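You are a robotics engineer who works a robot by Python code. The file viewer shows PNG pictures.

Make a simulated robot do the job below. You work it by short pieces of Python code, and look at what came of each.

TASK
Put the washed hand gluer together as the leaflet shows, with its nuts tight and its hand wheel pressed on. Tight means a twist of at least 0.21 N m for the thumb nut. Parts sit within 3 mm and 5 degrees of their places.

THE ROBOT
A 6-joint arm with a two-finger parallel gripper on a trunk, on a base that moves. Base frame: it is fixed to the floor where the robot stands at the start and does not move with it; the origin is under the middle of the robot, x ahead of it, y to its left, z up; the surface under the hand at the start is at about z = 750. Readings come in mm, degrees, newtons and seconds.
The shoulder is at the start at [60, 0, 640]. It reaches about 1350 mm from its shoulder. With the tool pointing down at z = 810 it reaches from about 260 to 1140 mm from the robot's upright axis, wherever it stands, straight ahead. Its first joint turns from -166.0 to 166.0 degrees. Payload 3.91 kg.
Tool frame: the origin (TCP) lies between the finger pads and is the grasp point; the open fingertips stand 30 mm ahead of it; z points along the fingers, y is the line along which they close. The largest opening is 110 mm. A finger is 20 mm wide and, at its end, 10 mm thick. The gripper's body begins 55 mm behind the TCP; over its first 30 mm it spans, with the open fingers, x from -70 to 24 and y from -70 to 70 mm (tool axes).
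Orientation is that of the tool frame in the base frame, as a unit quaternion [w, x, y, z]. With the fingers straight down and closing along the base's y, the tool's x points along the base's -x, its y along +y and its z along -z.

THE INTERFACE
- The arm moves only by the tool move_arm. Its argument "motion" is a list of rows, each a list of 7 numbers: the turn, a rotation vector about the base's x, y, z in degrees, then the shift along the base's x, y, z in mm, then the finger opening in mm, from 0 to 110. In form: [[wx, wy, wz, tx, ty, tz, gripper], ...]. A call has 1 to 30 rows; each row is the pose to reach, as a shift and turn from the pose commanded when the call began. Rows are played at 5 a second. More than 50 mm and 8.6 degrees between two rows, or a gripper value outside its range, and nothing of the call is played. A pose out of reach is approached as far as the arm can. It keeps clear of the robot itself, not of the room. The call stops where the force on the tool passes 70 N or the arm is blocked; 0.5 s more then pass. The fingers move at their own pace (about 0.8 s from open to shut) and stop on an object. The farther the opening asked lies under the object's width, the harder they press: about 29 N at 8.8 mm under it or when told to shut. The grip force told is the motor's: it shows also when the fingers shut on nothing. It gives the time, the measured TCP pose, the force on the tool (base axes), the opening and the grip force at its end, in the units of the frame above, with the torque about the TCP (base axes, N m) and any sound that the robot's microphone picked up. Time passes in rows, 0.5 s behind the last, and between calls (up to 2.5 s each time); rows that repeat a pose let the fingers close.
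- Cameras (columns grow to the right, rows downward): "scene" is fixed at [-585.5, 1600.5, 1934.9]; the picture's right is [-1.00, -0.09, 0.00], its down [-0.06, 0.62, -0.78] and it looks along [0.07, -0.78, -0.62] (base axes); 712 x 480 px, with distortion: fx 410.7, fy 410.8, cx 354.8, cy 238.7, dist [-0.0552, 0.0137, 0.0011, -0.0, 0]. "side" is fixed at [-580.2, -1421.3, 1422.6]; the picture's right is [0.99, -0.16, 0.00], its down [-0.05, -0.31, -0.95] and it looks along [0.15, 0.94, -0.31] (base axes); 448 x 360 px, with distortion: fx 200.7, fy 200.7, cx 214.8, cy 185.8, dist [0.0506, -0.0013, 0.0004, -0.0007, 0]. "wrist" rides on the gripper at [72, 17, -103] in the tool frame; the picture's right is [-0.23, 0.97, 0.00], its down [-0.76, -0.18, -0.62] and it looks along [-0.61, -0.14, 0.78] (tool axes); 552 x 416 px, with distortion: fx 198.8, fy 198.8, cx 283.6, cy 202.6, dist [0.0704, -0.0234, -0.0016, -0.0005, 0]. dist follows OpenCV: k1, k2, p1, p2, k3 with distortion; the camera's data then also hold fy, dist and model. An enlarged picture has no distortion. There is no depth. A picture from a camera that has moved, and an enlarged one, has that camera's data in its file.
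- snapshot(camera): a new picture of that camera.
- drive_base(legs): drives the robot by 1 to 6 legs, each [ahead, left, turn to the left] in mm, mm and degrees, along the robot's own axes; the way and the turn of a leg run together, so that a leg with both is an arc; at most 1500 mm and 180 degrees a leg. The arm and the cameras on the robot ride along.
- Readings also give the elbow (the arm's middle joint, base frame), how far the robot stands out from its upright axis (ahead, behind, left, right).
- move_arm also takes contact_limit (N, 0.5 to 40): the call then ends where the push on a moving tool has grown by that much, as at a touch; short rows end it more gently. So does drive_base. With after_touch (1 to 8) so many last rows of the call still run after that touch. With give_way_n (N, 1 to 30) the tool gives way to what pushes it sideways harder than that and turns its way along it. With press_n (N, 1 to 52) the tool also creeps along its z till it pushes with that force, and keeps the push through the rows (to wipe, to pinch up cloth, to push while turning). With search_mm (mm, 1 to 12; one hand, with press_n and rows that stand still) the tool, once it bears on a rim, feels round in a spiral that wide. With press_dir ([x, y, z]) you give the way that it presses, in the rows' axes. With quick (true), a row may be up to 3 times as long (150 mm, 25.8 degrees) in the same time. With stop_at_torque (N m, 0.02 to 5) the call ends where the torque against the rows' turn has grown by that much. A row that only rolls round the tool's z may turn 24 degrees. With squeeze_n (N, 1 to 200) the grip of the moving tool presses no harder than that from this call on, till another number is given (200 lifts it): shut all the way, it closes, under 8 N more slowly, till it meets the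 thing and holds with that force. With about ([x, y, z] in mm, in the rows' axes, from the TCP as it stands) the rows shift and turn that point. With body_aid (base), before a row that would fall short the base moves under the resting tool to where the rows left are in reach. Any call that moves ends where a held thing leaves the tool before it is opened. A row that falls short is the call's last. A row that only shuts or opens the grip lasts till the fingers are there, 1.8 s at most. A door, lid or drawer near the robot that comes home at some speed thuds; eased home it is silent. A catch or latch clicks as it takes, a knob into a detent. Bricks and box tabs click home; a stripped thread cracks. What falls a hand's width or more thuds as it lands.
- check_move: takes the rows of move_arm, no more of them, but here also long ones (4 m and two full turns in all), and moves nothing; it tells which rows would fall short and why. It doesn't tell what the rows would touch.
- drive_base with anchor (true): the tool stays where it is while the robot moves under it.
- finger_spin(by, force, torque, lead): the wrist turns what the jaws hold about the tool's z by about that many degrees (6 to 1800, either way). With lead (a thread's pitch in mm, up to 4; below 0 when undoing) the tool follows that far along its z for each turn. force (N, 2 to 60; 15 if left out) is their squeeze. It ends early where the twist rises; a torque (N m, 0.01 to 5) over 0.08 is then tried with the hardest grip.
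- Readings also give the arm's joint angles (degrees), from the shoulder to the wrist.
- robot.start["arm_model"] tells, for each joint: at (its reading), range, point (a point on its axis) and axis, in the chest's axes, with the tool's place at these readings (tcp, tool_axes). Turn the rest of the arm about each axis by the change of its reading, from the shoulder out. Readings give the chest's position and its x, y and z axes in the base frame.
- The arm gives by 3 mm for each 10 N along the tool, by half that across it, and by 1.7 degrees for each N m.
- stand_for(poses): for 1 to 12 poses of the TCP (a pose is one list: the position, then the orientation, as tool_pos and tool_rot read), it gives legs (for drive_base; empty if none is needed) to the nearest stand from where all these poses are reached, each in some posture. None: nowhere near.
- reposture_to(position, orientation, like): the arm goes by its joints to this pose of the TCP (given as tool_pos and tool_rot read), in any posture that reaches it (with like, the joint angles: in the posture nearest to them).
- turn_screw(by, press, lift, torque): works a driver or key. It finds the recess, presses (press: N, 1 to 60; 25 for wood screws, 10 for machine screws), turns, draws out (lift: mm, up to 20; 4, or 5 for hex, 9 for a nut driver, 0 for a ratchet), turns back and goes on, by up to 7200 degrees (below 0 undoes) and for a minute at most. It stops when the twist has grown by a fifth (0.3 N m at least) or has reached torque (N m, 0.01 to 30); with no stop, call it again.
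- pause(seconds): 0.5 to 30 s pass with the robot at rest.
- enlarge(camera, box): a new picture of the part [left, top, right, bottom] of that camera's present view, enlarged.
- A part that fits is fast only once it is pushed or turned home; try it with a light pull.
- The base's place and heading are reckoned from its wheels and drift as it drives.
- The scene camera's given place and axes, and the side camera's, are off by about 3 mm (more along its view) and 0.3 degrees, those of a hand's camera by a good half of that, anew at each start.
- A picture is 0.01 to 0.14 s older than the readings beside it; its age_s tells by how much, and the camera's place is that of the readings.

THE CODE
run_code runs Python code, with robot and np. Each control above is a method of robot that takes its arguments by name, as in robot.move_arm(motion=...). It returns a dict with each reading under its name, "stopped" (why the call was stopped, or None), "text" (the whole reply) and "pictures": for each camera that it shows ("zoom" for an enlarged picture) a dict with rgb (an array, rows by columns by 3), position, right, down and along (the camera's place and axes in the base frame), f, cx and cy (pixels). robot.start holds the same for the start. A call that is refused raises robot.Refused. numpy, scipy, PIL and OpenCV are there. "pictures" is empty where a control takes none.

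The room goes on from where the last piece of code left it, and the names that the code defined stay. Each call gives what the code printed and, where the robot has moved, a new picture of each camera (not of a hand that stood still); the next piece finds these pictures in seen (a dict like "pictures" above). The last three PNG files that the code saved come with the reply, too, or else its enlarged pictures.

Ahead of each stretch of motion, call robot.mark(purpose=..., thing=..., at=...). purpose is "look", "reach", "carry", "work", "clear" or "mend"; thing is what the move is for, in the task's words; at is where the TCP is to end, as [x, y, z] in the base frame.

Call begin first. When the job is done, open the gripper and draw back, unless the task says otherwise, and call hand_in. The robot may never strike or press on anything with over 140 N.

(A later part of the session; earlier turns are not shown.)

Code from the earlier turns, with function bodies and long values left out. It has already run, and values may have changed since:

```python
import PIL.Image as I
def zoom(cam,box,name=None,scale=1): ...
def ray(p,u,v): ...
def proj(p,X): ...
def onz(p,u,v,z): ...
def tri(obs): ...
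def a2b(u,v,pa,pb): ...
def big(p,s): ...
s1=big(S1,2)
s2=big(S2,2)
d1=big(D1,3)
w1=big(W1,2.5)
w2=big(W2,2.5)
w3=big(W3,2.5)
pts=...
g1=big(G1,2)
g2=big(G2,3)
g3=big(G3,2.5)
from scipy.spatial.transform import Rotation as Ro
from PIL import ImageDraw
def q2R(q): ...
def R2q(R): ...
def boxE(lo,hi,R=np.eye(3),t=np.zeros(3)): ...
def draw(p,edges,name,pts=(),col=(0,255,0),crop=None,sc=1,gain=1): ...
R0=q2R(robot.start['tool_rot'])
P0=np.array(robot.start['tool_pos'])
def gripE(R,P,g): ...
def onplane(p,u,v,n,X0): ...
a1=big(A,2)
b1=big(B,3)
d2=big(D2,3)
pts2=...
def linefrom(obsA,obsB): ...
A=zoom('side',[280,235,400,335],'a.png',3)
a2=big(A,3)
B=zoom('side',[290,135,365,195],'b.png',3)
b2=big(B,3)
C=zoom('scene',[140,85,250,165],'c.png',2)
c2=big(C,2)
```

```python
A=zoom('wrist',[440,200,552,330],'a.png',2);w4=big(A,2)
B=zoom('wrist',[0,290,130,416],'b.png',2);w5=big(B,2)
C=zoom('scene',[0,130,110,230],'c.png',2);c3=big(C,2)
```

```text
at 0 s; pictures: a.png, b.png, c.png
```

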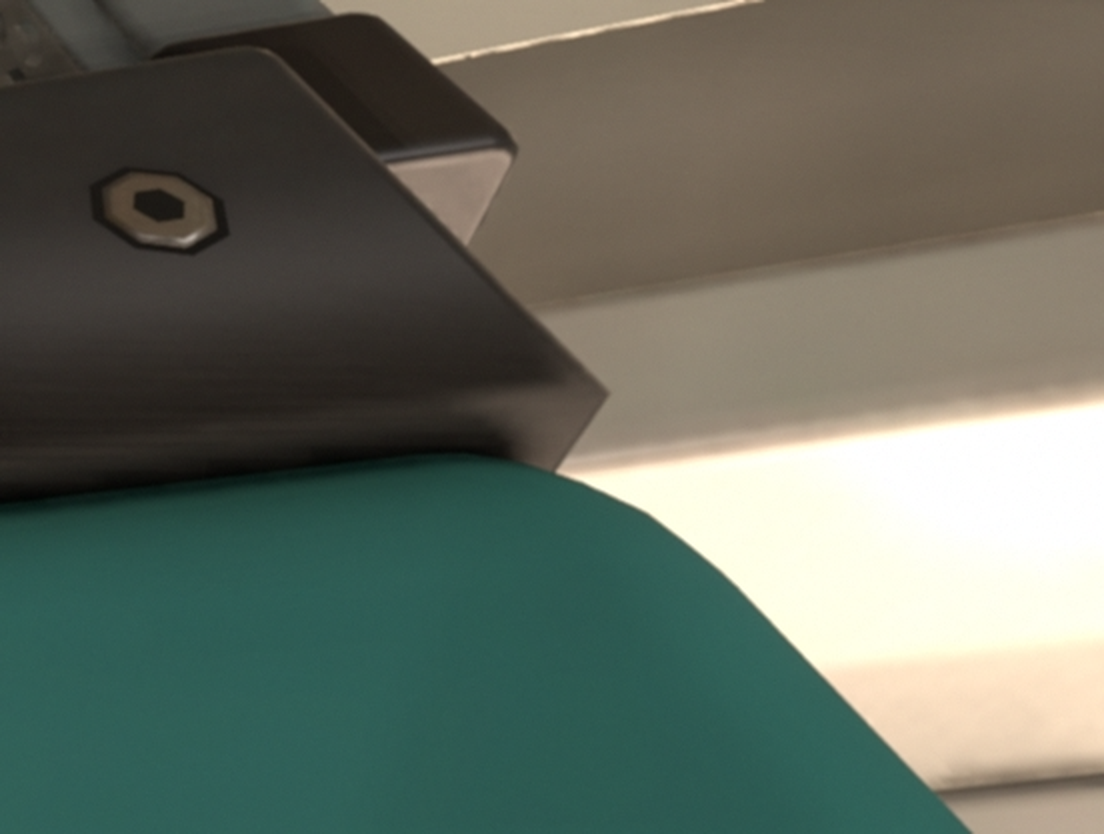

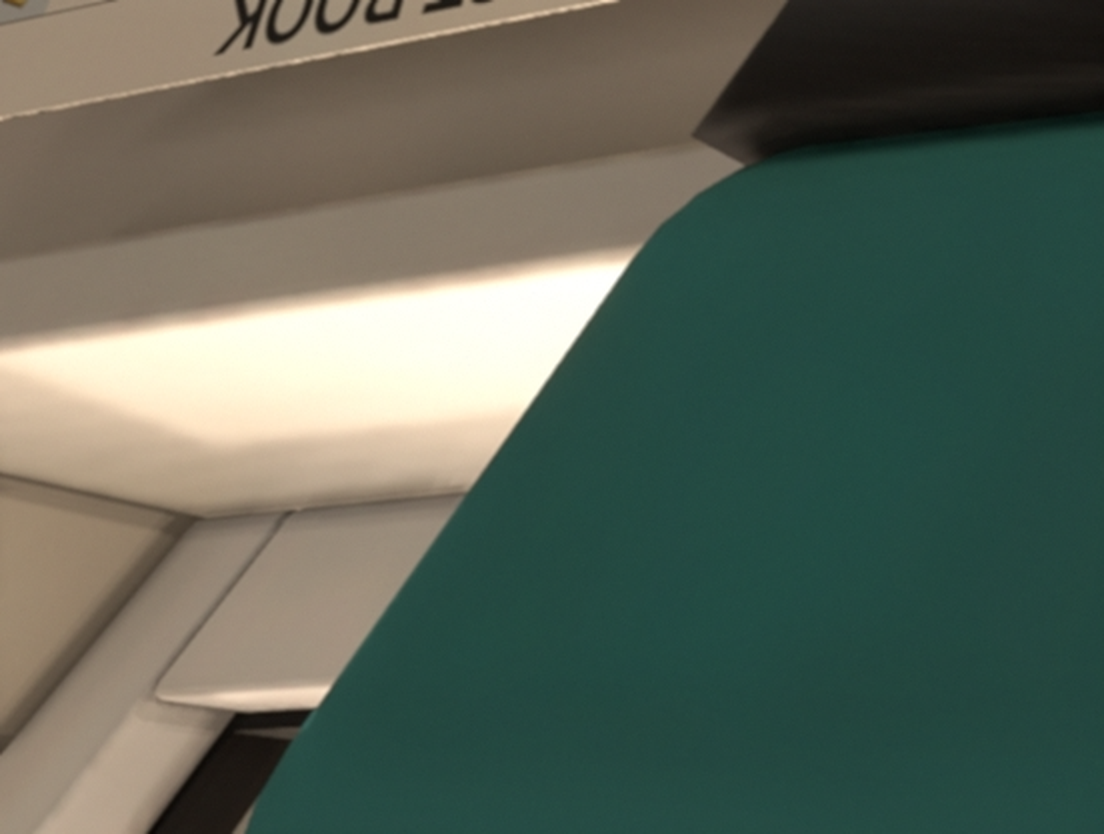

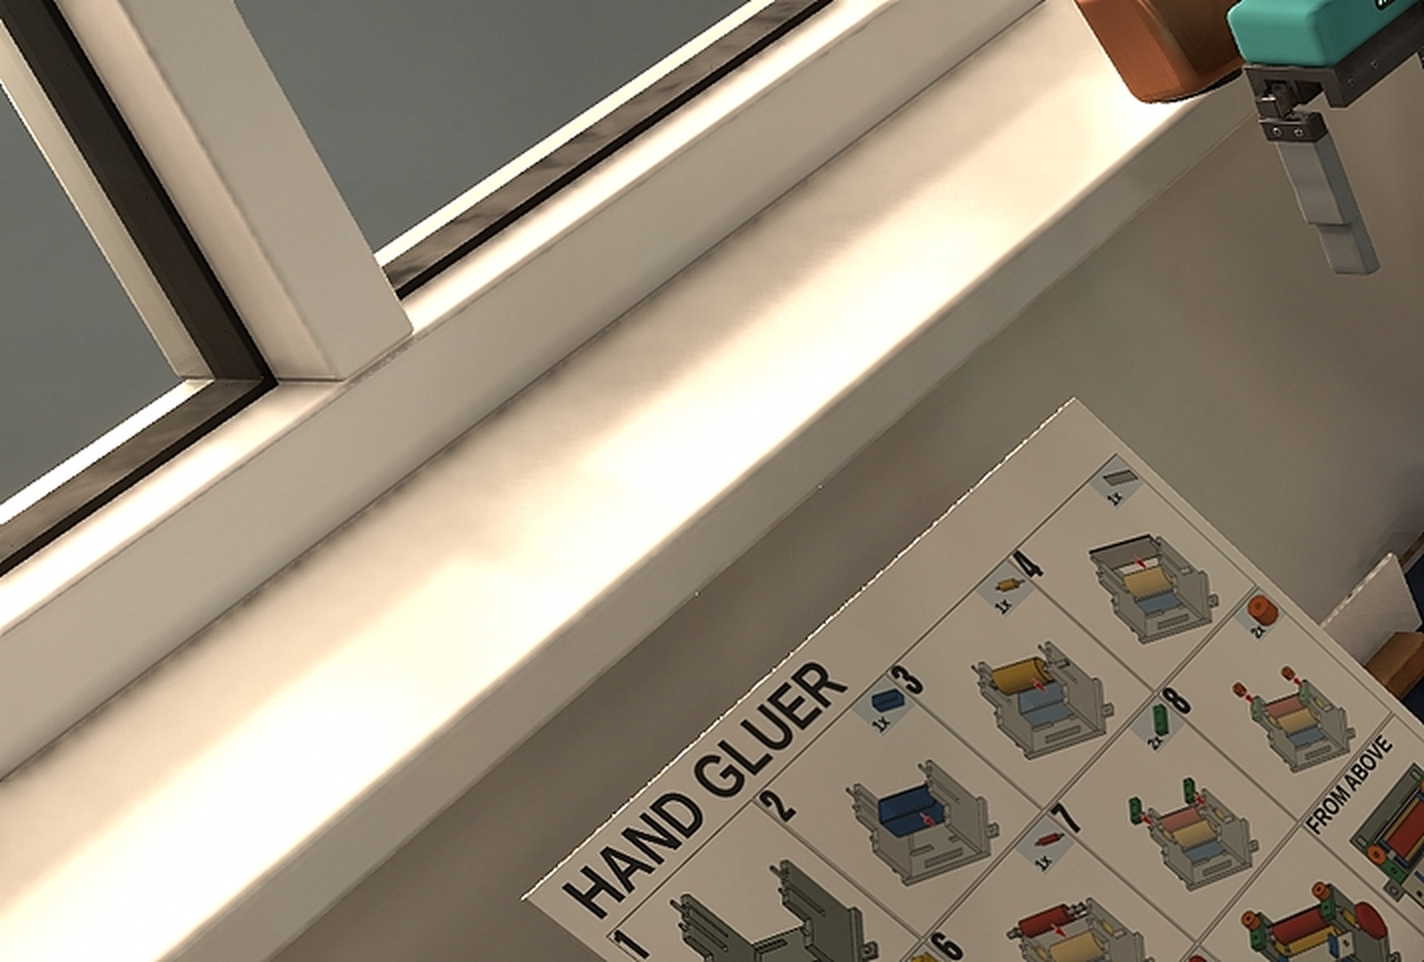

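```python
yaw=np.radians(3.35);nX=np.array([np.cos(yaw),np.sin(yaw),0]);nY=np.array([-np.sin(yaw),np.cos(yaw),0])
def zat(p,u,v,xs):
    return [round(onplane(p,u,v,nX,nX*x)[2],1) for x in xs]
xs=[780,800,820,840]
print('top')
for p,u,v in [(w4,600,468),(w4,1100,397),(w5,10,345),(w5,620,247),(c3,160,960),(c3,1175,117),(b2,125,268),(b2,1340,550)]: print(zat(p,u,v,xs))
print('bottom')
for p,u,v in [(w4,560,305),(w4,1100,213),(w5,10,262),(w5,690,140),(c3,270,960),(c3,696,595),(c3,1200,160),(b2,120,305),(b2,1340,614)]: print(zat(p,u,v,xs))
print('window foot')
xs=[900,920,940,960]
for p,u,v in [(w4,1000,783),(w5,300,511),(c3,0,782),(c3,1040,3),(b2,390,269),(b2,820,362)]: print(zat(p,u,v,xs))
print(tri([(w5,200,518),(c2,52,110)]))
```

```text
top
[np.float64(1082.5), np.float64(1072.6), np.float64(1062.7), np.float64(1052.9)]
[np.float64(1082.4), np.float64(1072.6), np.float64(1062.7), np.float64(1052.8)]
[np.float64(1083.5), np.float64(1073.7), np.float64(1063.9), np.float64(1054.1)]
[np.float64(1080.6), np.float64(1070.5), np.float64(1060.4), np.float64(1050.4)]
[np.float64(1086.8), np.float64(1073.4), np.float64(1060.1), np.float64(1046.7)]
[np.float64(1084.1), np.float64(1070.7), np.float64(1057.3), np.float64(1044.0)]
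[np.float64(1076.0), np.float64(1071.2), np.float64(1066.4), np.float64(1061.6)]
[np.float64(1081.4), np.float64(1076.7), np.float64(1071.9), np.float64(1067.2)]
bottom
[np.float64(1055.8), np.float64(1043.6), np.float64(1031.3), np.float64(1019.0)]
[np.float64(1055.0), np.float64(1042.7), np.float64(1030.3), np.float64(1017.9)]
[np.float64(1059.6), np.float64(1047.7), np.float64(1035.8), np.float64(1023.8)]
[np.float64(1055.7), np.float64(1043.4), np.float64(1031.1), np.float64(1018.8)]
[np.float64(1058.7), np.float64(1044.9), np.float64(1031.1), np.float64(1017.3)]
[np.float64(1057.6), np.float64(1043.8), np.float64(1030.0), np.float64(1016.2)]
[np.float64(1057.2), np.float64(1043.4), np.float64(1029.6), np.float64(1015.8)]
[np.float64(1051.9), np.float64(1046.7), np.float64(1041.6), np.float64(1036.5)]
[np.float64(1055.0), np.float64(1049.9), np.float64(1044.8), np.float64(1039.7)]
window foot
[np.float64(1090.4), np.float64(1084.4), np.float64(1078.5), np.float64(1072.5)]
[np.float64(1092.4), np.float64(1086.5), np.float64(1080.7), np.float64(1074.9)]
[np.float64(1102.9), np.float64(1090.9), np.float64(1078.9), np.float64(1067.0)]
[np.float64(1101.8), np.float64(1089.8), np.float64(1077.8), np.float64(1065.8)]
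[np.float64(1085.9), np.float64(1081.5), np.float64(1077.2), np.float64(1072.9)]
[np.float64(1086.3), np.float64(1082.0), np.float64(1077.7), np.float64(1073.4)]
(array([ 995.9, -800.2, 1076. ]), [2.83, 2.83])
at 0 s; pictures: none, as the robot has not moved
```

```python
from scipy.optimize import least_squares
AM=robot.start['arm_model'];CP=np.array(robot.start['chest position']);CA=np.array(robot.start['chest axes']).T
def fk(q):
    R=np.eye(3);t=np.zeros(3);ax=[];pt=[]
    for i in range(7):
        a=np.array(AM['axis'][i]);p=np.array(AM['point'][i])
        ax.append(CA@(R@a));pt.append(CP+CA@(R@p+t))
        if np.linalg.norm(a)<.5: continue
        Ri=Ro.from_rotvec(a/np.linalg.norm(a)*np.radians(q[i]-AM['at'][i])).as_matrix()
        t=R@(p-Ri@p)+t;R=R@Ri
    return CP+CA@(R@np.array(AM['tcp'])+t), CA@R@np.array(AM['tool_axes']).T, ax, pt
def ik(P,R,q0):
    def f(x):
        q=np.r_[x[:2],0,x[2:]];p,r,_,_=fk(q)
        return np.r_[p-P,Ro.from_matrix(r@R.T).as_rotvec()*300]
    x=least_squares(f,np.r_[q0[:2],q0[3:]]).x
    return np.r_[x[:2],0,x[2:]]
print(fk(AM['at'])[:2])
def Rt(psi,tau=0): return Ro.from_euler('z',psi,degrees=True).as_matrix()@np.diag([-1.,1,-1])@Ro.from_euler('y',-tau,degrees=True).as_matrix()
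def boxP(lo,hi,st=4):
    g=[np.linspace(a,b,max(2,int(abs(b-a)/st)+1)) for a,b in zip(lo,hi)]
    P=np.stack(np.meshgrid(*g,indexing='ij'),-1)
    m=np.ones(P.shape[:3],bool);m[1:-1,1:-1,1:-1]=False
    return P[m]
def cylP(c,a,r,h0,h1,st=5):
    a=np.array(a,float);a/=np.linalg.norm(a);u=np.cross(a,[0.3,0.5,0.81]);u/=np.linalg.norm(u);v=np.cross(a,u)
    th=np.linspace(0,2*np.pi,max(12,int(6.3*r/st)),endpoint=False);hs=np.linspace(h0,h1,max(2,int(abs(h1-h0)/st)+1))
    return (np.array(c)+r*(np.cos(th)[:,None,None]*u+np.sin(th)[:,None,None]*v)+hs[None,:,None]*a).reshape(-1,3)
Rc=np.array([[-0.2272,0.9738,0],[-0.7621,-0.178,-0.6225],[-0.6063,-0.1414,0.7826]]).T
Ror=Ro.from_euler('y',20,degrees=True).as_matrix()
HB={'body':boxP([-23,-58,-100],[23,58,-55]),'ring':cylP([0,0,0],[0,0,1],41,-165,-100),
 'cam':boxP([-14,-14,-28],[14,14,0])@Rc.T+[72,17,-103],'brk':cylP([35,8,-120],[37,9,8],5,0,40),
 'orange':boxP([-30,-38,-62],[18,38,0])@Ror.T+[-56,0,-55]}
def hand(P,R,g,q=None):
    out={k:v@R.T+P for k,v in HB.items()}
    f=[]
    for s in (1,-1):
        f+=[boxP([-10,s*g/2,5],[10,s*(g/2+10),30],2.5),boxP([-10,s*g/2,-55],[10,s*(g/2+16),5],3)]
    out['fing']=np.vstack(f)@R.T+P
    if q is not None:
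        _,_,ax,pt=fk(q);c=P-205*R[:,2]
        out['wrist']=np.vstack([cylP(c,ax[5],46,-32,32),cylP(c,ax[5],36,-46,46),cylP(c,ax[4],45,-300,-50,10)])
    return out
def dots(p,P,name,col=(0,255,0)):
    im=I.fromarray(p['rgb']);d=ImageDraw.Draw(im)
    for u,v in proj(p,P): d.point([u,v],fill=col)
    im.save(name)
H=hand(P0,R0,109.7,AM['at']);allp=np.vstack(list(H.values()))
dots(g1,allp+[-2.5,0,2.5],'a.png');dots(g2,allp,'b.png')
for u,v in [(80,645),(1215,462)]:
    for zz in (-55,-57): print(R0.T@(onz(g3,u,v,P0[2]-zz)-P0))
```

```text
(array([ 630.3,  -67.2, 1092.1]), array([[-1.,  0.,  0.],
       [ 0.,  1.,  0.],
       [-0., -0., -1.]]))
[ 23.  -55.8 -55. ]
[ 25.1 -52.7 -57. ]
[ 23.2  57.5 -55. ]
[ 25.3  55.9 -57. ]
at 0 s; pictures: a.png, b.png
```

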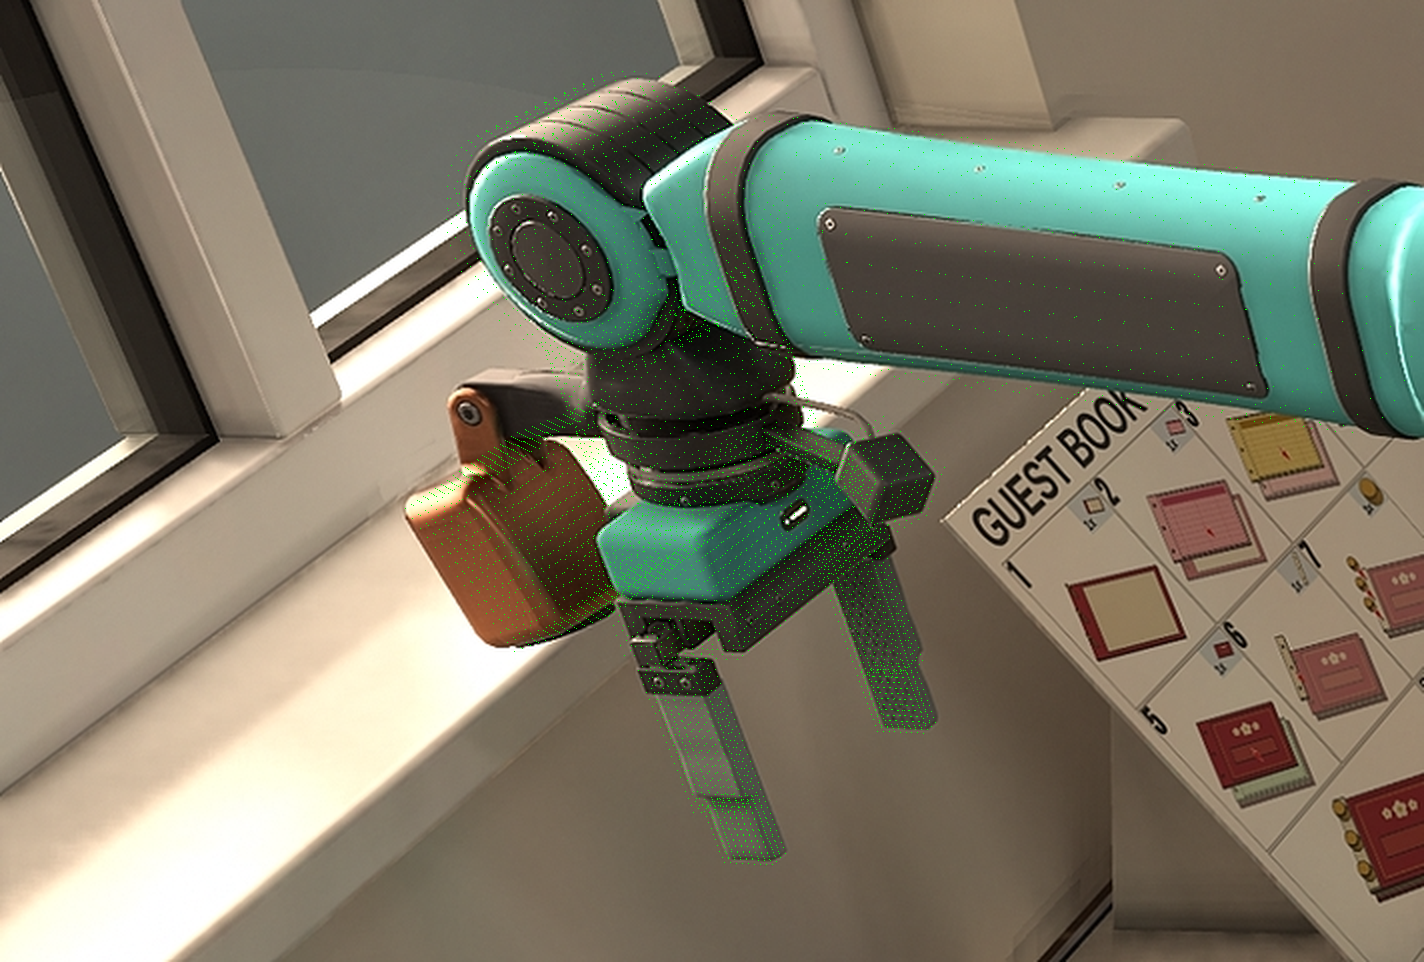

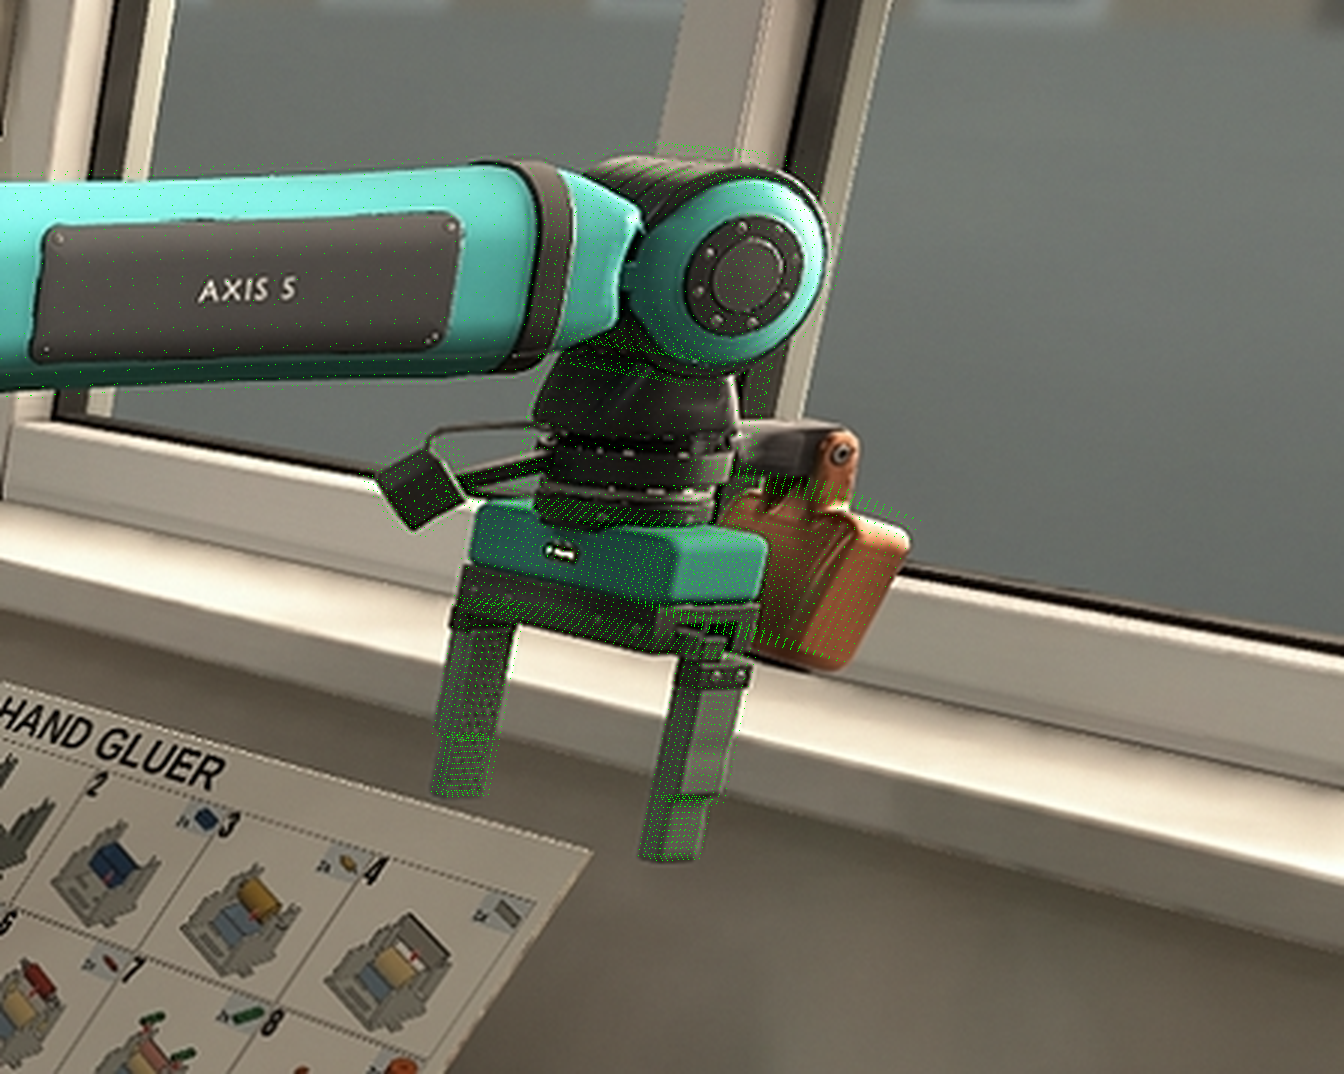

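```python
from scipy.spatial.transform import Slerp
def Rz(a): return Ro.from_euler('z',a,degrees=True).as_matrix()
FO=np.array([523.5,-10,0.]);FY=3.5
def F(X,Y,Z): return FO+Rz(FY)@np.array([X,Y,Z],float)
OB={}
def ob(n,lo,hi,R,t): OB[n]=(np.array(lo,float),np.array(hi,float),R,np.array(t,float))
RT=Rz(3.35)
ob('wall',[849,-2000,0],[1000,2000,1077],RT,[0,0,0]);ob('sill',[787,-900,1047],[1000,900,1078],RT,[0,0,0])
ob('table',[400,-1500,700],[830,1500,750],RT,[0,0,0])
Rl=RT@Ro.from_euler('y',28,degrees=True).as_matrix()
ob('leaf',[0,0,0],[5,428,304],Rl,[617,30,751]);ob('leaffoot',[0,0,0],[200,428,4],RT,[617,30,750]);ob('guest',[0,-428,0],[5,0,304],Rl,[646,-441,751])
def frameobs():
    R=Rz(FY)
    for s,n in((1,'L'),(-1,'R')):
        a,b=sorted((s*69,s*83))
        ob('cheek'+n,[-28,a,750],[45,b,863],R,FO);ob('step'+n,[-82,a,750],[-28,b,831],R,FO)
        ob('stud'+n,[12,s*76-3,860],[18,s*76+3,884],R,FO);ob('pin'+n,[-18,s*76-3,860],[-12,s*76+3,871],R,FO)
frameobs()
ob('yel',[-24,-50,755],[24,50,803],Rz(-9),[644,-273,0]);ob('red',[-16,-50,755],[16,50,787],Rz(-9),[571,-258,0])
ob('blade',[-2,-78,750],[2,78,802],Rz(0),[786,-74,0])
def sd(P,o):
    lo,hi,R,t=o;p=(P-t)@R;d=np.maximum(lo-p,p-hi)
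    return np.linalg.norm(np.maximum(d,0),axis=1)+np.minimum(d.max(1),0)
def clear(P,R,g,q=None,thr=15,skip=()):
    H=hand(P,R,g,q);out={}
    for k,v in H.items():
        for n,o in OB.items():
            if n in skip: continue
            d=sd(v,o).min()
            if d<thr: out[k+'/'+n]=round(float(d),1)
    return out
def tip2tcp(T,R): return np.array(T,float)-30*R[:,2]
q0=np.array(AM['at'])
for tau,off in [(15,-12),(20,0),(25,12),(30,28)]:
    R=Rt(-96.3,tau)
    for nm,T in [('grip',[760.5-0.11*off,-290-off,773]),('enter',[760.5-12-0.11*off,-290-off,795])]:
        P=tip2tcp(T,R);q=ik(P,R,q0);print(tau,nm,clear(P,R,36 if nm=='enter' else 2,q,thr=25))
    R=Rt(-86.5,tau);P=tip2tcp(F(-26,-off,783),R);print(tau,'place',clear(P,R,14,ik(P,R,q0)))
```

```text
15 grip {'fing/table': 20.4, 'wrist/sill': 9.6}
15 enter {'wrist/sill': 3.8}
15 place {'body/cheekL': 11.4, 'body/studL': 9.8, 'body/pinL': 13.2}
20 grip {'fing/table': 19.6, 'wrist/sill': 10.7}
20 enter {'wrist/sill': 6.8}
20 place {'body/cheekL': 14.6, 'body/studL': 11.2, 'ring/studL': 14.3}
25 grip {'fing/table': 18.8, 'wrist/sill': 14.2}
25 enter {'wrist/sill': 7.1}
25 place {'body/studL': 11.5, 'ring/studL': 10.7, 'ring/pinL': 12.9}
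30 grip {'fing/table': 18.0, 'wrist/sill': 21.1}
30 enter {'wrist/sill': 10.1}
30 place {'ring/cheekL': 12.1, 'ring/studL': 12.4, 'ring/pinL': 5.0, 'cam/cheekL': 14.4, 'brk/pinL': 12.1, 'orange/studR': 11.1}
at 0 s; pictures: none, as the robot has not moved
```

```python
ST={'r':robot.start,'g':110.}
def cur():
    r=ST['r'];return np.array(r['tool_pos'],float),q2R(r['tool_rot'])
def path(wps,v=42,w=8,blend=25,ease=True,n=None):
    """wps: list of (P,R,g). returns list of poses, rounded corners, eased"""
    P,R=cur();W=[(P,R,ST['g'])]+[(np.array(a,float),b,c) for a,b,c in wps]
    Ps=[];Qs=[];Gs=[]
    for (p0,r0,g0),(p1,r1,g1) in zip(W[:-1],W[1:]):
        rv=Ro.from_matrix(r1@r0.T).as_rotvec()
        L=max(np.linalg.norm(p1-p0),np.degrees(np.linalg.norm(rv))*v/w,1);m=int(L*2)+1
        for s in np.arange(m)/m:
            Ps.append(p0+s*(p1-p0));Qs.append((Ro.from_rotvec(rv*s)*Ro.from_matrix(r0)).as_quat());Gs.append(g0+s*(g1-g0))
    Ps.append(W[-1][0]);Qs.append(Ro.from_matrix(W[-1][1]).as_quat());Gs.append(W[-1][2])
    Ps=np.array(Ps);Qs=np.array(Qs);Gs=np.array(Gs)
    for i in range(1,len(Qs)):
        if Qs[i]@Qs[i-1]<0: Qs[i]*=-1
    N=len(Ps);A=np.c_[Ps,Qs];B=A.copy()
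    for i in range(N):
        k=min(int(blend*2),i,N-1-i);B[i]=A[i-k:i+k+1].mean(0)
    L=(N-1)/2
    if n is None: n=max(1,int(np.ceil(L/v+(1.5 if ease else 0))))
    if ease and n>2:
        wt=np.ones(n);wt[0]=.5;wt[-1]=.35
        if n>4: wt[-2]=.75
    else: wt=np.ones(n)
    idx=np.round(np.cumsum(wt)/wt.sum()*(N-1)).astype(int)
    return [(B[i,:3],Ro.from_quat(B[i,3:]).as_matrix(),float(Gs[i])) for i in idx]
def rows(poses):
    P,R=cur()
    return [[*np.degrees(Ro.from_matrix(r@R.T).as_rotvec()).round(3).tolist(),*(p-P).round(2).tolist(),round(g,1)] for p,r,g in poses]
def chk(poses,thr=12,skip=()):
    q=np.array(ST['r']['joint angles']);worst={}
    for i,(p,r,g) in enumerate(poses):
        q=ik(p,r,q)
        for k,d in clear(p,r,g,q,thr,skip).items():
            if k not in worst or d<worst[k][0]: worst[k]=(d,i)
    print('rows',len(poses),'q end',q,'near',worst)
def ypr(R):
    z=R[:,2];y=R[:,1];psi=np.degrees(np.arctan2(-y[0],y[1]));r=Rz(-psi)@R
    return np.array([psi,np.degrees(np.arctan2(r[0,2],-r[2,2])),np.degrees(np.arcsin(y[2]))])
def rep(r):
    ST['r']=r;P,R=cur()
    print('stop:',r['stopped'],'| tcp',P,'tip',P+30*R[:,2],'psi,tau,roll',np.round(ypr(R),2).tolist(),'F',r['ft_force'],'T',r['ft_torque'],'gap',r['finger_gap'],'gf',r['gripper_force'])
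    ex=[l for l in r['text'].split('\n') if not l.startswith(('clock','tool_','ft_','finger_gap','gripper_force','joint angles','elbow','robot x','stands out','chest'))]
    if ex: print('   ',' / '.join(ex)[:600])
    return r
def run(poses,**kw):
    r=robot.move_arm(motion=rows(poses),**kw);ST['g']=poses[-1][2];return rep(r)
VIEWS={}
def wz(box,name=None,s=2.5,cam='wrist'):
    p=big(zoom(cam,box),s);p['cam']=cam;p['tool']=cur()
    if name: I.fromarray(p['rgb']).save(name)
    return p
for p in (w1,w2,w3,w4,w5,g3): p['cam']='wrist';p['tool']=(P0,R0)
for p in (s1,s2,g1,a1,c2,c3): p['cam']='scene'
for p in (d1,d2,g2,b1,b2,a2): p['cam']='side'
R=Rt(-96.3,25);P=tip2tcp([722,-296,835],R)
ps=path([(P+[-35,15,60],R,36),(P,R,36)]);chk(ps)
print(robot.check_move(motion=rows(ps))['text'])
robot.mark(purpose='reach',thing='blue glue tray',at=tip2tcp([759,-304,773],R).tolist())
r=run(ps)
```

```text
rows 16 q end [ 16.3  12.8   0.   98.9 -27.1  66.1  90.6] near {}
every row is in reach
stop: None | tcp [ 721.1 -282.4  862.7] tip [ 719.8 -294.9  835.5] psi,tau,roll [-96.28, 24.76, 0.13] F [-0.4, -0.1, -1.2] T [0.01, -0.04, 0.01] gap 36.7 gf 0.2
    joints allow a turn about the tool's z of: [80.0, -260.0]
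at 5 s; pictures: scene, wrist, side
```

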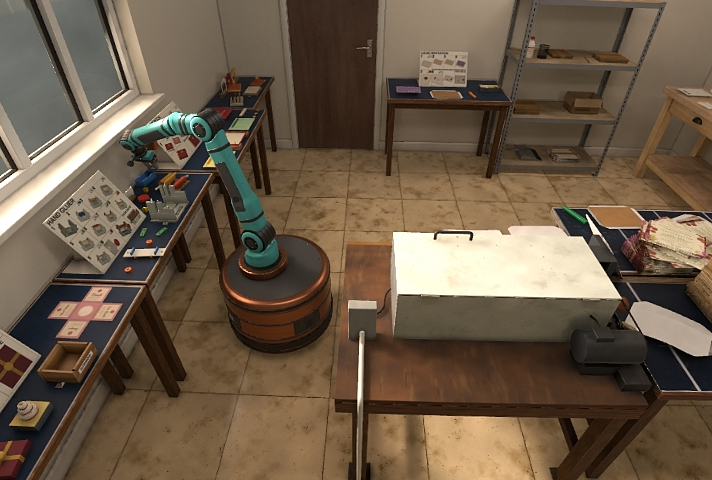

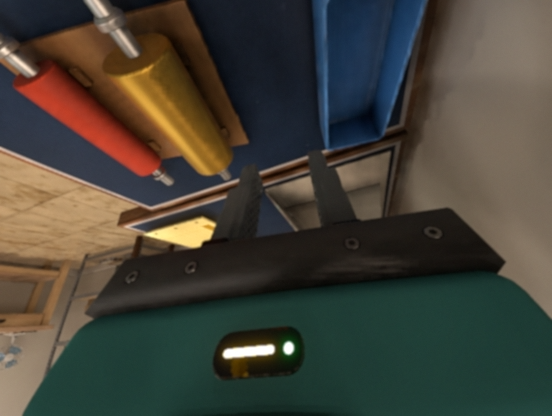

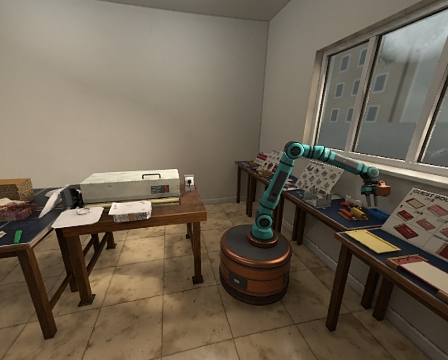

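```python
print(r['tool_rot'],r['robot x, y, heading'])
x1=wz([220,0,440,190],'a.png');x2=wz([0,0,270,200],'b.png');x3=wz([105,125,205,205],'c.png',2,'scene')
```

```text
[0.144, 0.728, 0.652, -0.159] [-2.1, 2.2, 0.1]
at 5 s; pictures: a.png, b.png, c.png
```

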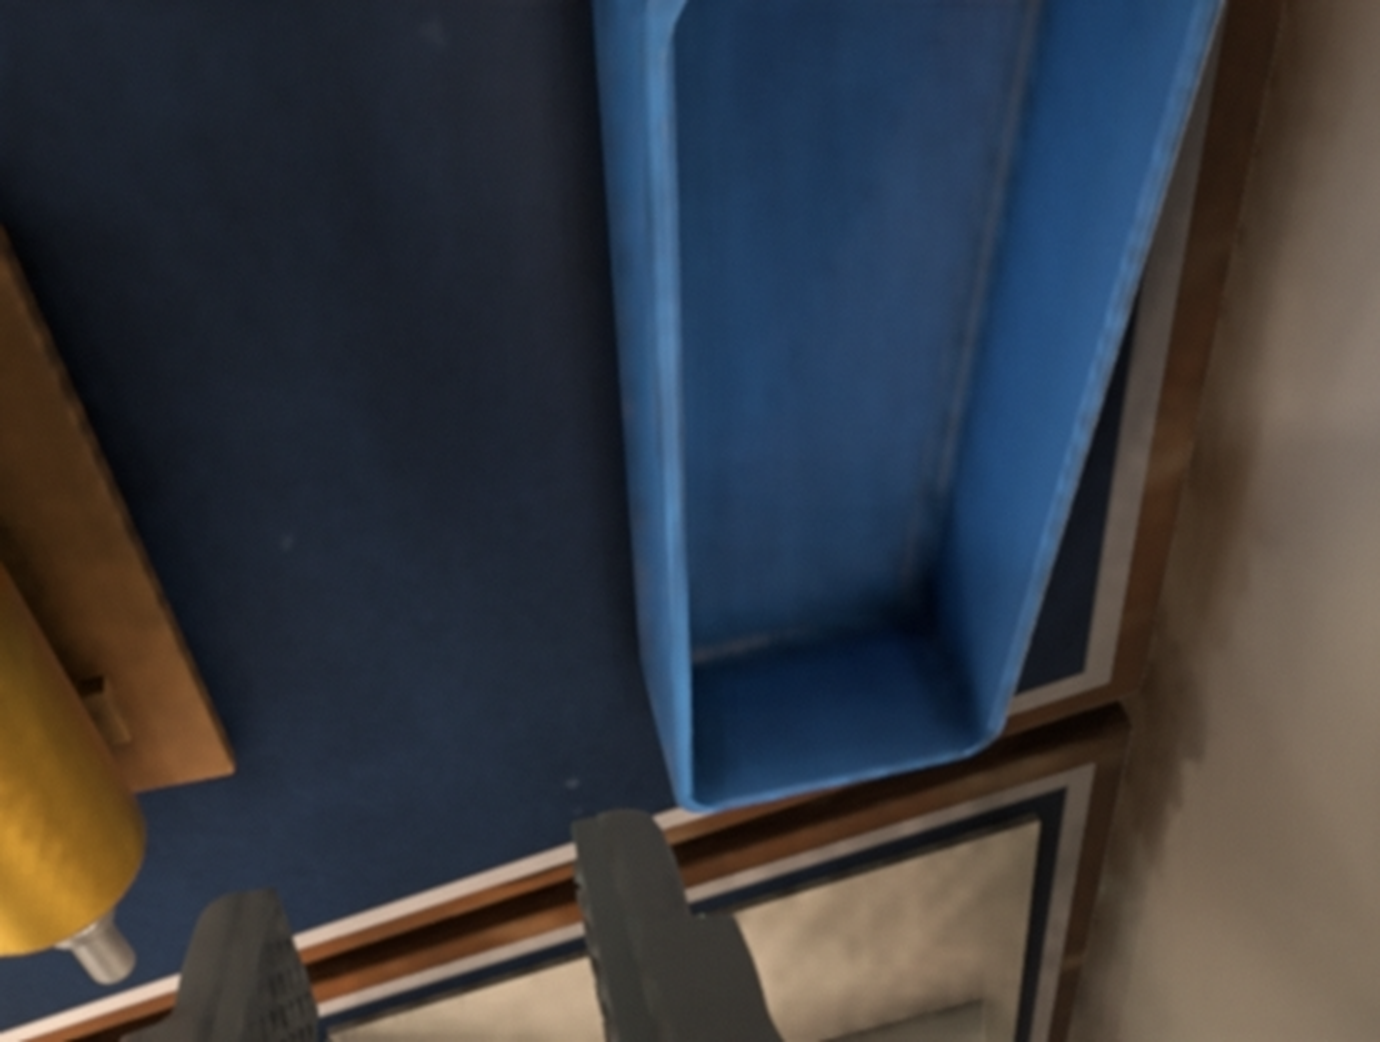

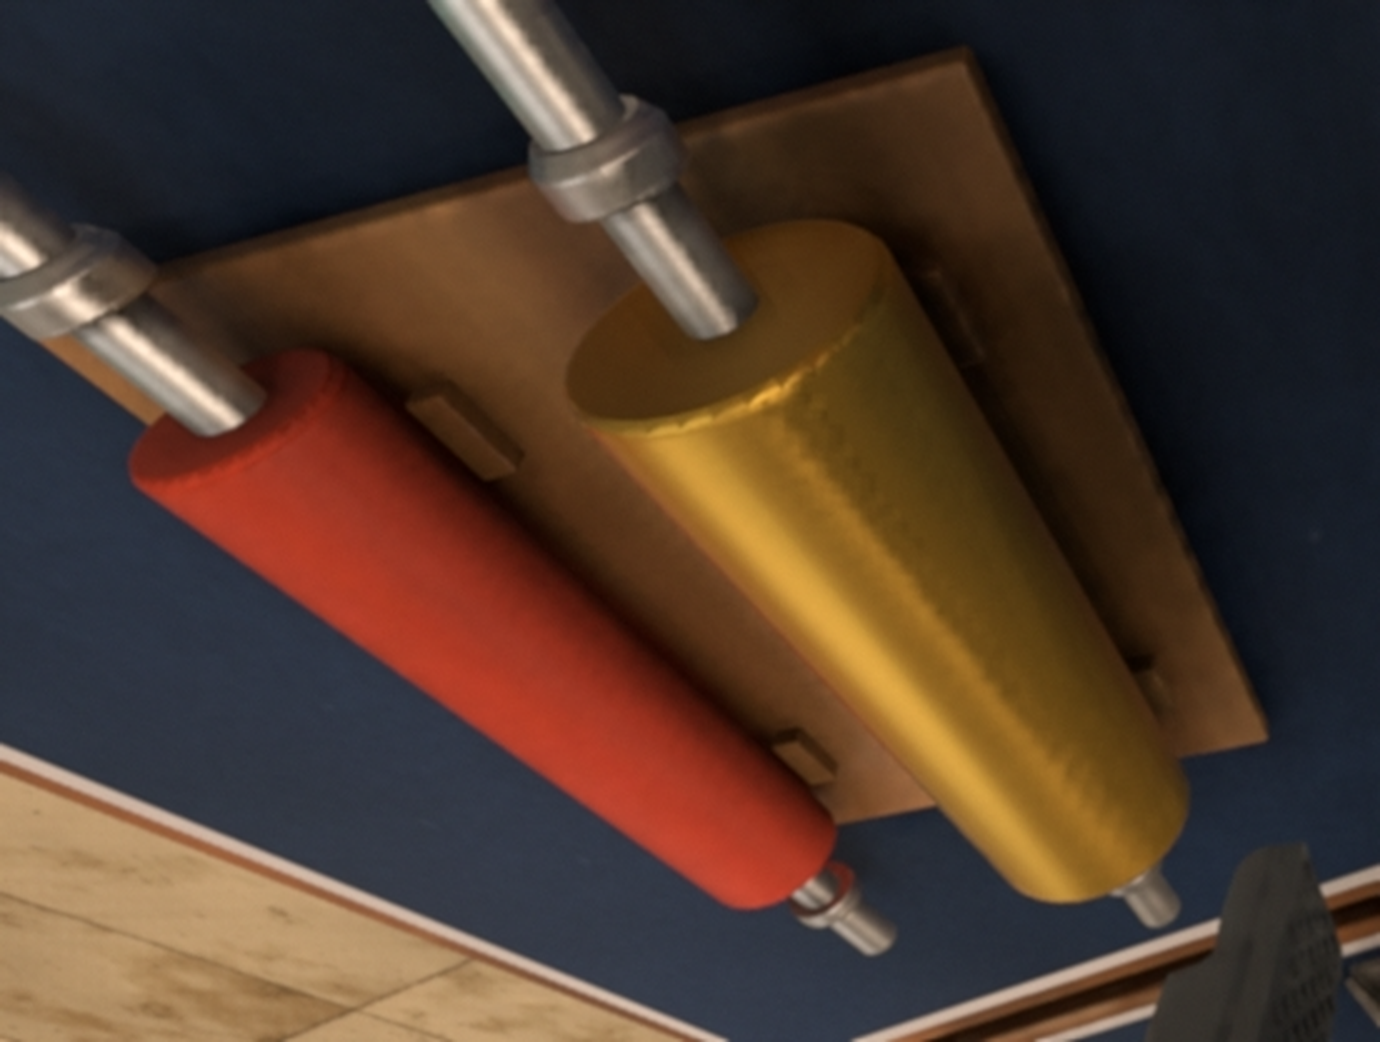

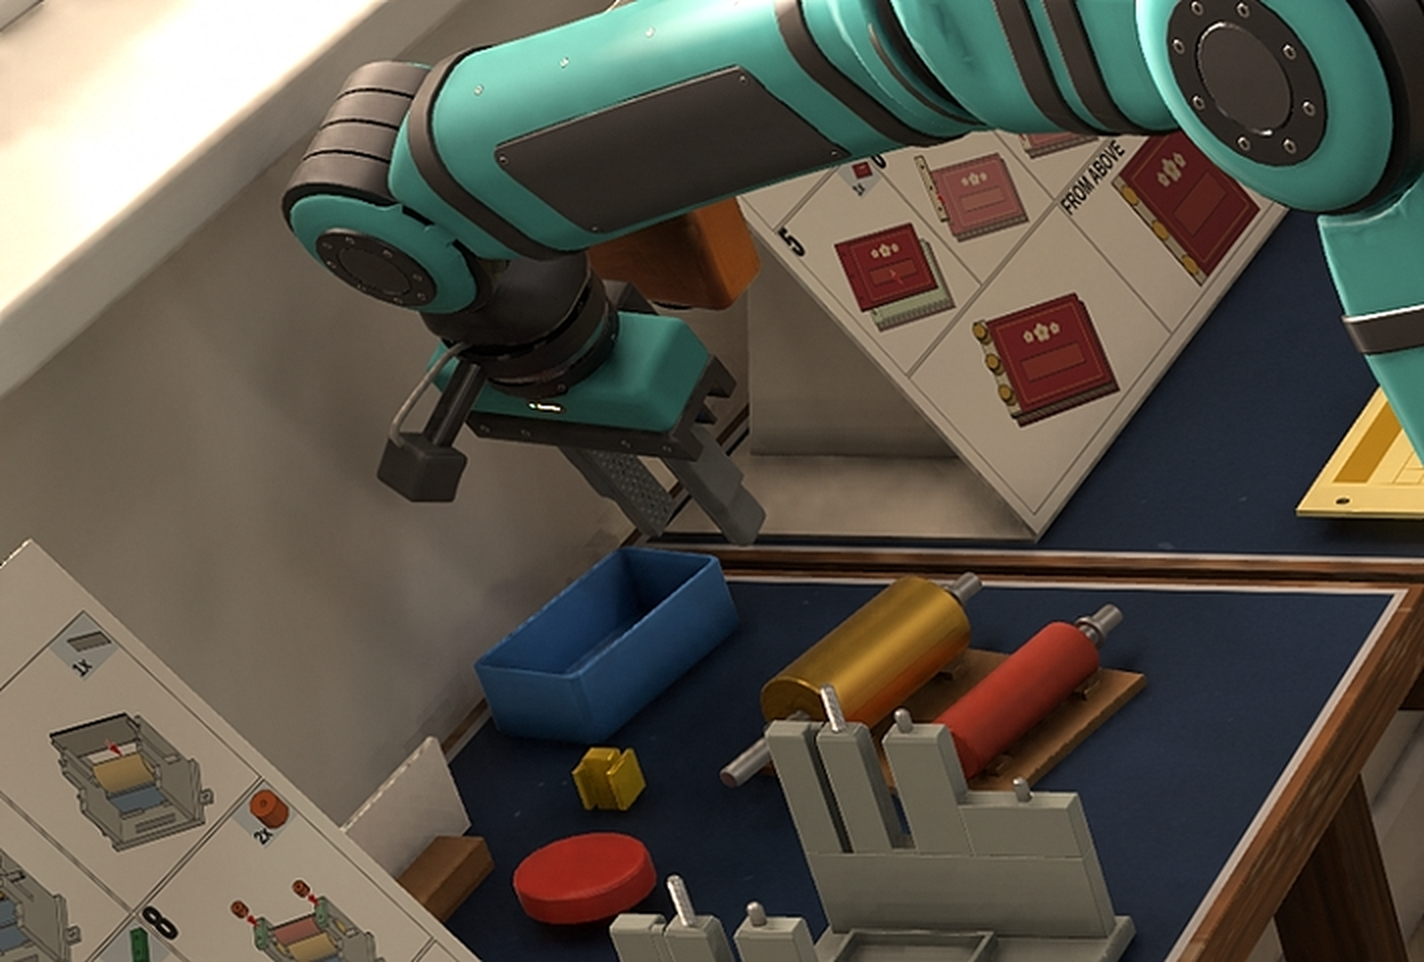

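```python
for u,v in [(568,836),(703,717),(1018,820),(1092,823),(1030,841),(890,794)]: 
    X=onz(w1,u,v,750);print(X,proj(x1,X),proj(x2,X))
CAL={'wrist':np.zeros(6),'scene':np.zeros(6),'side':np.zeros(6)}
VE={}
def vkey(p): return tuple(np.round(p['position'],1))
def cc(p,c=None,e=None):
    if c is None:
        c=CAL[p['cam']];e=VE.get(vkey(p)) if p['cam']=='wrist' else None
    M=np.c_[p['right'],p['down'],p['along']];U,_,Vt=np.linalg.svd(M);M=U@Vt
    pos=np.array(p['position'])+M@c[:3];M=M@Ro.from_rotvec(np.radians(c[3:])).as_matrix()
    if e is not None:
        T=p['tool'][0];Re=Ro.from_rotvec(np.radians(e[3:])).as_matrix();pos=T+e[:3]+Re@(pos-T);M=Re@M
    q=dict(p);q['position']=pos;q['right'],q['down'],q['along']=M.T
    return q
OBS={k:list(v) for k,v in pts.items() if k in('Lstud','Lpin','Lfeed','Rstud','Rpin','Rfeed','tabcorner','blade top -y','blade top +y','wheel top','yel long end','yel short end','red -y end')}
OBS['B1']=[(s1,977,210),(d1,946,615),(w1,354,194)]
OBS['B2']=[(w1,888,645),(x2,965,60)]
OBS['B3']=[(w1,555,670),(x2,1267,738),(x1,235,770),(d1,1299,617)]
OBS['B4']=[(w1,765,160),(d1,771,484)]
OBS['sp1']=[(w1,568,836),(x1,572,783)]
OBS['sp2']=[(w1,703,717),(x1,287,542),(x2,1315,535)]
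OBS['leafTR']=[(c3,1074,398),(b2,978,620)]
OBS['guestTL']=[(g1,941,519),(d2,1273,47)]
ONZ={'sp1':0,'sp2':0,'tabcorner':0}
# tool-fixed points: (view,u,v,point in tool)
TOOLOBS=[(g1,732,859,[-10,64.85,30],4),(g1,772,861,[10,64.85,30],4),(g2,660,863,[10,-64.85,30],4),(g2,695,860,[-10,-64.85,30],4)]
def toolpt(p,X): return p['tool'][0]+p['tool'][1]@np.array(X,float)
g1['tool']=g2['tool']=(P0,R0)
SYM=[(g3,(107,701),(1158,548)),(g3,(307,671),(878,588)),(g3,(80,645),(1215,462))]
EXTRA=[]
PT={}
def BA(verbose=True,sp=.25,sr=.05):
    names=list(OBS);keys=sorted({vkey(o[0]) for v in OBS.values() for o in v if o[0]['cam']=='wrist'})
    X0=np.r_[CAL['wrist'],CAL['scene'],CAL['side'],750.,np.zeros(6*len(keys)),np.concatenate([PT[n] if n in PT else tri([(cc(o[0]),o[1],o[2]) for o in OBS[n]])[0] if len(OBS[n])>1 else onz(cc(OBS[n][0][0]),OBS[n][0][1],OBS[n][0][2],750) for n in names])]
    def un(x):
        C={'wrist':x[:6],'scene':x[6:12],'side':x[12:18]};E={k:x[19+6*i:25+6*i] for i,k in enumerate(keys)}
        return C,x[18],E,dict(zip(names,x[19+6*len(keys):].reshape(-1,3)))
    def f(x,det=False):
        C,zt,E,Pp=un(x);cache={};res=[];D={}
        def cam(p):
            if id(p) not in cache: cache[id(p)]=cc(p,C[p['cam']],E.get(vkey(p)) if p['cam']=='wrist' else None)
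            return cache[id(p)]
        for n in names:
            for o in OBS[n]:
                e=proj(cam(o[0]),Pp[n])-o[1:3];res+=list(e/(o[3] if len(o)>3 else 2.));D.setdefault(n,[]).append(np.round(e,1).tolist())
            if n in ONZ: res.append((Pp[n][2]-zt-ONZ[n])/.2)
        for p,u,v,X,s in TOOLOBS:
            e=proj(cam(p),toolpt(p,X))-[u,v];res+=list(e/s);D.setdefault('tool',[]).append(np.round(e,1).tolist())
        for p,a,b in SYM:
            q=cc(p,C['wrist'],None);T,R=p['tool']
            A=R.T@(onplane(q,*a,R[:,0],T+23*R[:,0])-T);B=R.T@(onplane(q,*b,R[:,0],T+23*R[:,0])-T)
            res+=[(A[1]+B[1])/2/.25,(A[2]-B[2])/.3];D.setdefault('sym',[]).append(np.r_[A[1:],B[1:]].round(1).tolist())
        for g in EXTRA: res+=list(g(Pp,zt))
        res+=list(C['wrist']/[1.8,1.8,2.5,.2,.2,.2])+list(C['scene']/[3,3,6,.3,.3,.3])+list(C['side']/[3,3,6,.3,.3,.3])+[(zt-750)/3]
        for e in E.values(): res+=list(e/[sp,sp,sp,sr,sr,sr])
        return D if det else np.array(res)
    s=least_squares(f,X0,loss='soft_l1',f_scale=2,max_nfev=30)
    C,zt,E,Pp=un(s.x);CAL.update(C);VE.update(E);PT.update(Pp)
    sg=np.sqrt(np.diag(np.linalg.inv(s.jac.T@s.jac)))
    print('cost',round(s.cost,1),'table',round(zt,2),{k:np.round(v,2).tolist() for k,v in C.items()},'sig wrist',sg[:6].round(2).tolist())
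    if verbose:
        D=f(s.x,True);S=dict(zip(names,sg[19+6*len(keys):].reshape(-1,3)))
        for n in D: print(n,PT.get(n),S.get(n),D[n])
BA()
```

```text
[ 734.2 -369.6  750. ] [563.2 779.5] [1559.5  746.2]
[ 701.6 -294.   750. ] [279.9 542. ] [1308.4  535.7]
[ 767.6 -196.   750. ] [ 504.7 -726.8] [1507.5 -588.8]
[ 775.4 -168.5  750. ] [  510.1 -1620.8] [ 1512.4 -1381. ]
[ 777.4 -194.6  750. ] [ 617.8 -832.6] [1607.8 -682.5]
[ 746.1 -239.8  750. ] [426.2  35.8] [1438.    87.1]
cost 48.8 table 749.39 {'wrist': [-0.55, -0.94, 2.57, -0.06, -0.17, 0.05], 'scene': [0.85, 0.83, -0.37, 0.06, -0.03, -0.24], 'side': [0.43, -0.05, 0.88, 0.09, 0.03, 0.08]} sig wrist [0.23, 1.13, 1.11, 0.15, 0.11, 0.07]
Lstud [535.   68.8 882.7] [0.9 1.2 1.1] [[0.2, 0.3], [0.3, -0.3]]
Lpin [505.   68.7 870.5] [1.  1.3 1.2] [[1.4, 1.9], [2.0, -2.7]]
Lfeed [464.   64.4 837.4] [1.  1.3 1.1] [[-0.3, -0.4], [-0.4, 0.5]]
Rstud [544.9 -82.3 882.4] [0.6 0.6 1. ] [[-1.8, 0.8], [-1.7, -0.2], [-0.9, 0.1]]
Rpin [519.  -94.4 870.9] [0.6 0.7 1.6] [[3.2, -14.4], [22.2, 4.2], [3.1, -1.0]]
Rfeed [472.5 -87.4 836.9] [0.9 1.1 1.1] [[0.2, 0.3], [0.3, -0.3]]
tabcorner [ 444.2 -415.   749.4] [1.  1.2 1.1] [[-0.3, -0.4], [-0.2, 0.2]]
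blade top -y [ 787.3 -150.7  801.9] [0.8 0.8 1.3] [[-1.2, -1.7], [0.1, 1.0], [0.2, -0.9]]
blade top +y [784.5   1.4 799.2] [1.2 1.  1.6] [[-2.2, 0.5], [-0.4, 1.0]]
wheel top [694.9 -93.1 775.8] [0.7 0.7 1.2] [[-1.2, 0.5], [-0.7, -0.2], [-0.8, -0.0]]
yel long end [ 662.2 -165.9  778.4] [0.7 0.8 1.2] [[0.1, 1.8], [0.8, -1.4], [-0.7, -0.2]]
yel short end [ 632.  -354.3  778.2] [0.7 0.9 1.2] [[0.2, -1.2], [-0.2, 0.4], [0.5, -0.1]]
red -y end [ 558.2 -342.3  771.1] [0.7 0.9 1.1] [[1.5, -2.3], [-0.3, 0.3], [1.2, 0.2]]
B1 [ 534.7 -311.4  754.8] [0.7 0.9 1.1] [[-1.6, 2.4], [-1.7, 0.0], [-2.1, 1.2]]
B2 [ 690.8 -216.4  754.3] [0.6 0.7 1.7] [[0.2, -0.0], [0.0, 0.1]]
B3 [ 671.7 -334.1  754.1] [0.6 0.8 1.1] [[0.7, -1.6], [0.9, -0.1], [-0.8, 0.2], [1.4, -0.5]]
B4 [ 554.3 -193.7  753.8] [0.7 0.8 1.3] [[-0.4, 0.7], [-1.1, 0.0]]
sp1 [ 734.2 -371.4  749.4] [0.6 1.1 1.1] [[-1.0, 0.9], [-0.4, -0.8]]
sp2 [ 701.7 -295.1  749.4] [0.5 0.8 1.1] [[0.4, 0.2], [0.1, -0.2], [-0.3, 0.5]]
leafTR [ 764.4   52.9 1014.7] [1.1 1.2 1.2] [[-0.1, -0.1], [-0.1, 0.1]]
guestTL [ 796.3 -431.3 1014.7] [1.2 1.3 1.2] [[0.6, 1.5], [0.5, -1.0]]
tool None None [[-5.2, 1.5], [2.5, 1.9], [-6.6, 0.3], [1.4, 1.3]]
sym None None [[-47.4, -61.0, 47.3, -61.0], [-26.0, -60.9, 26.0, -60.9], [-56.0, -53.1, 56.1, -53.0]]
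at 5 s; pictures: none, as the robot has not moved
```

```python
OBS['Rpin']=OBS['Rpin'][:2]
OBS['sp3']=[(w1,890,794),(x1,434,32,3)];ONZ['sp3']=0
OBS['trayNm']=[(s1,520,84,3),(d2,778,546,3),(w1,615,919,3),(x1,688,806,3)]
OBS['trayNp']=[(s1,372,213,3),(d2,548,419,3),(w1,923,889,3),(x1,660,10,8)]
OBS['trayFm']=[(s1,418,75,3),(x1,992,742,3)]
OBS['trayFp']=[(s1,263,205,3),(d2,665,416,3),(w1,953,1003,3)]
BA(False)
for k in ['trayNm','trayNp','trayFm','trayFp']: print(k,PT[k])
c=cc(x1)
print('near top',[onz(c,u,v,787) for u,v in [(662,60),(668,300),(676,520),(685,770)]])
print('near top in',[onz(c,u,v,787) for u,v in [(675,60),(681,300),(692,770)]])
print('near bot',[onz(c,u,v,750) for u,v in [(594,5),(614,300),(639,650)]])
print('far top',[onz(c,u,v,787) for u,v in [(1212,15),(1120,320),(1002,710)]])
print('end top',[onz(c,u,v,787) for u,v in [(720,810),(960,757)]])
Tc=np.array([788.5,-292,0]);E=boxE([-28,-61,750],[28,61,787],Rz(-6.3),Tc)
draw(cc(x1),E,'a.png');draw(cc(w1),E,'b.png',crop=(560,780,1060,1042),sc=2.5);draw(cc(s1),E,'c.png',crop=(230,50,580,320),sc=3)
```

```text
cost 21.8 table 749.07 {'wrist': [-0.69, -0.66, 2.19, 0.0, -0.11, 0.03], 'scene': [0.55, 1.64, -1.12, 0.04, -0.03, -0.18], 'side': [-0.01, -0.58, -2.06, 0.12, -0.02, 0.13]} sig wrist [0.23, 1.09, 1.0, 0.14, 0.1, 0.07]
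trayNm [ 755.9 -346.4  785.7]
trayNp [ 767.2 -232.3  786.9]
trayFm [ 808.4 -352.5  785.5]
trayFp [ 819.3 -236.8  786.1]
near top [array([ 766.6, -236.5,  787. ]), array([ 764.2, -258.3,  787. ]), array([ 761.3, -286.3,  787. ]), array([ 756.4, -334.7,  787. ])]
near top in [array([ 767.8, -236.9,  787. ]), array([ 765.6, -258.8,  787. ]), array([ 757.6, -335.3,  787. ])]
near bot [array([ 764.4, -244.6,  750. ]), array([ 760.8, -277.4,  750. ]), array([ 754.2, -340.8,  750. ])]
far top [array([ 818.3, -251.9,  787. ]), array([ 815.3, -280.4,  787. ]), array([ 808.6, -342.9,  787. ])]
end top [array([ 761.2, -347.7,  787. ]), array([ 802.6, -351.9,  787. ])]
at 5 s; pictures: a.png, b.png, c.png
```

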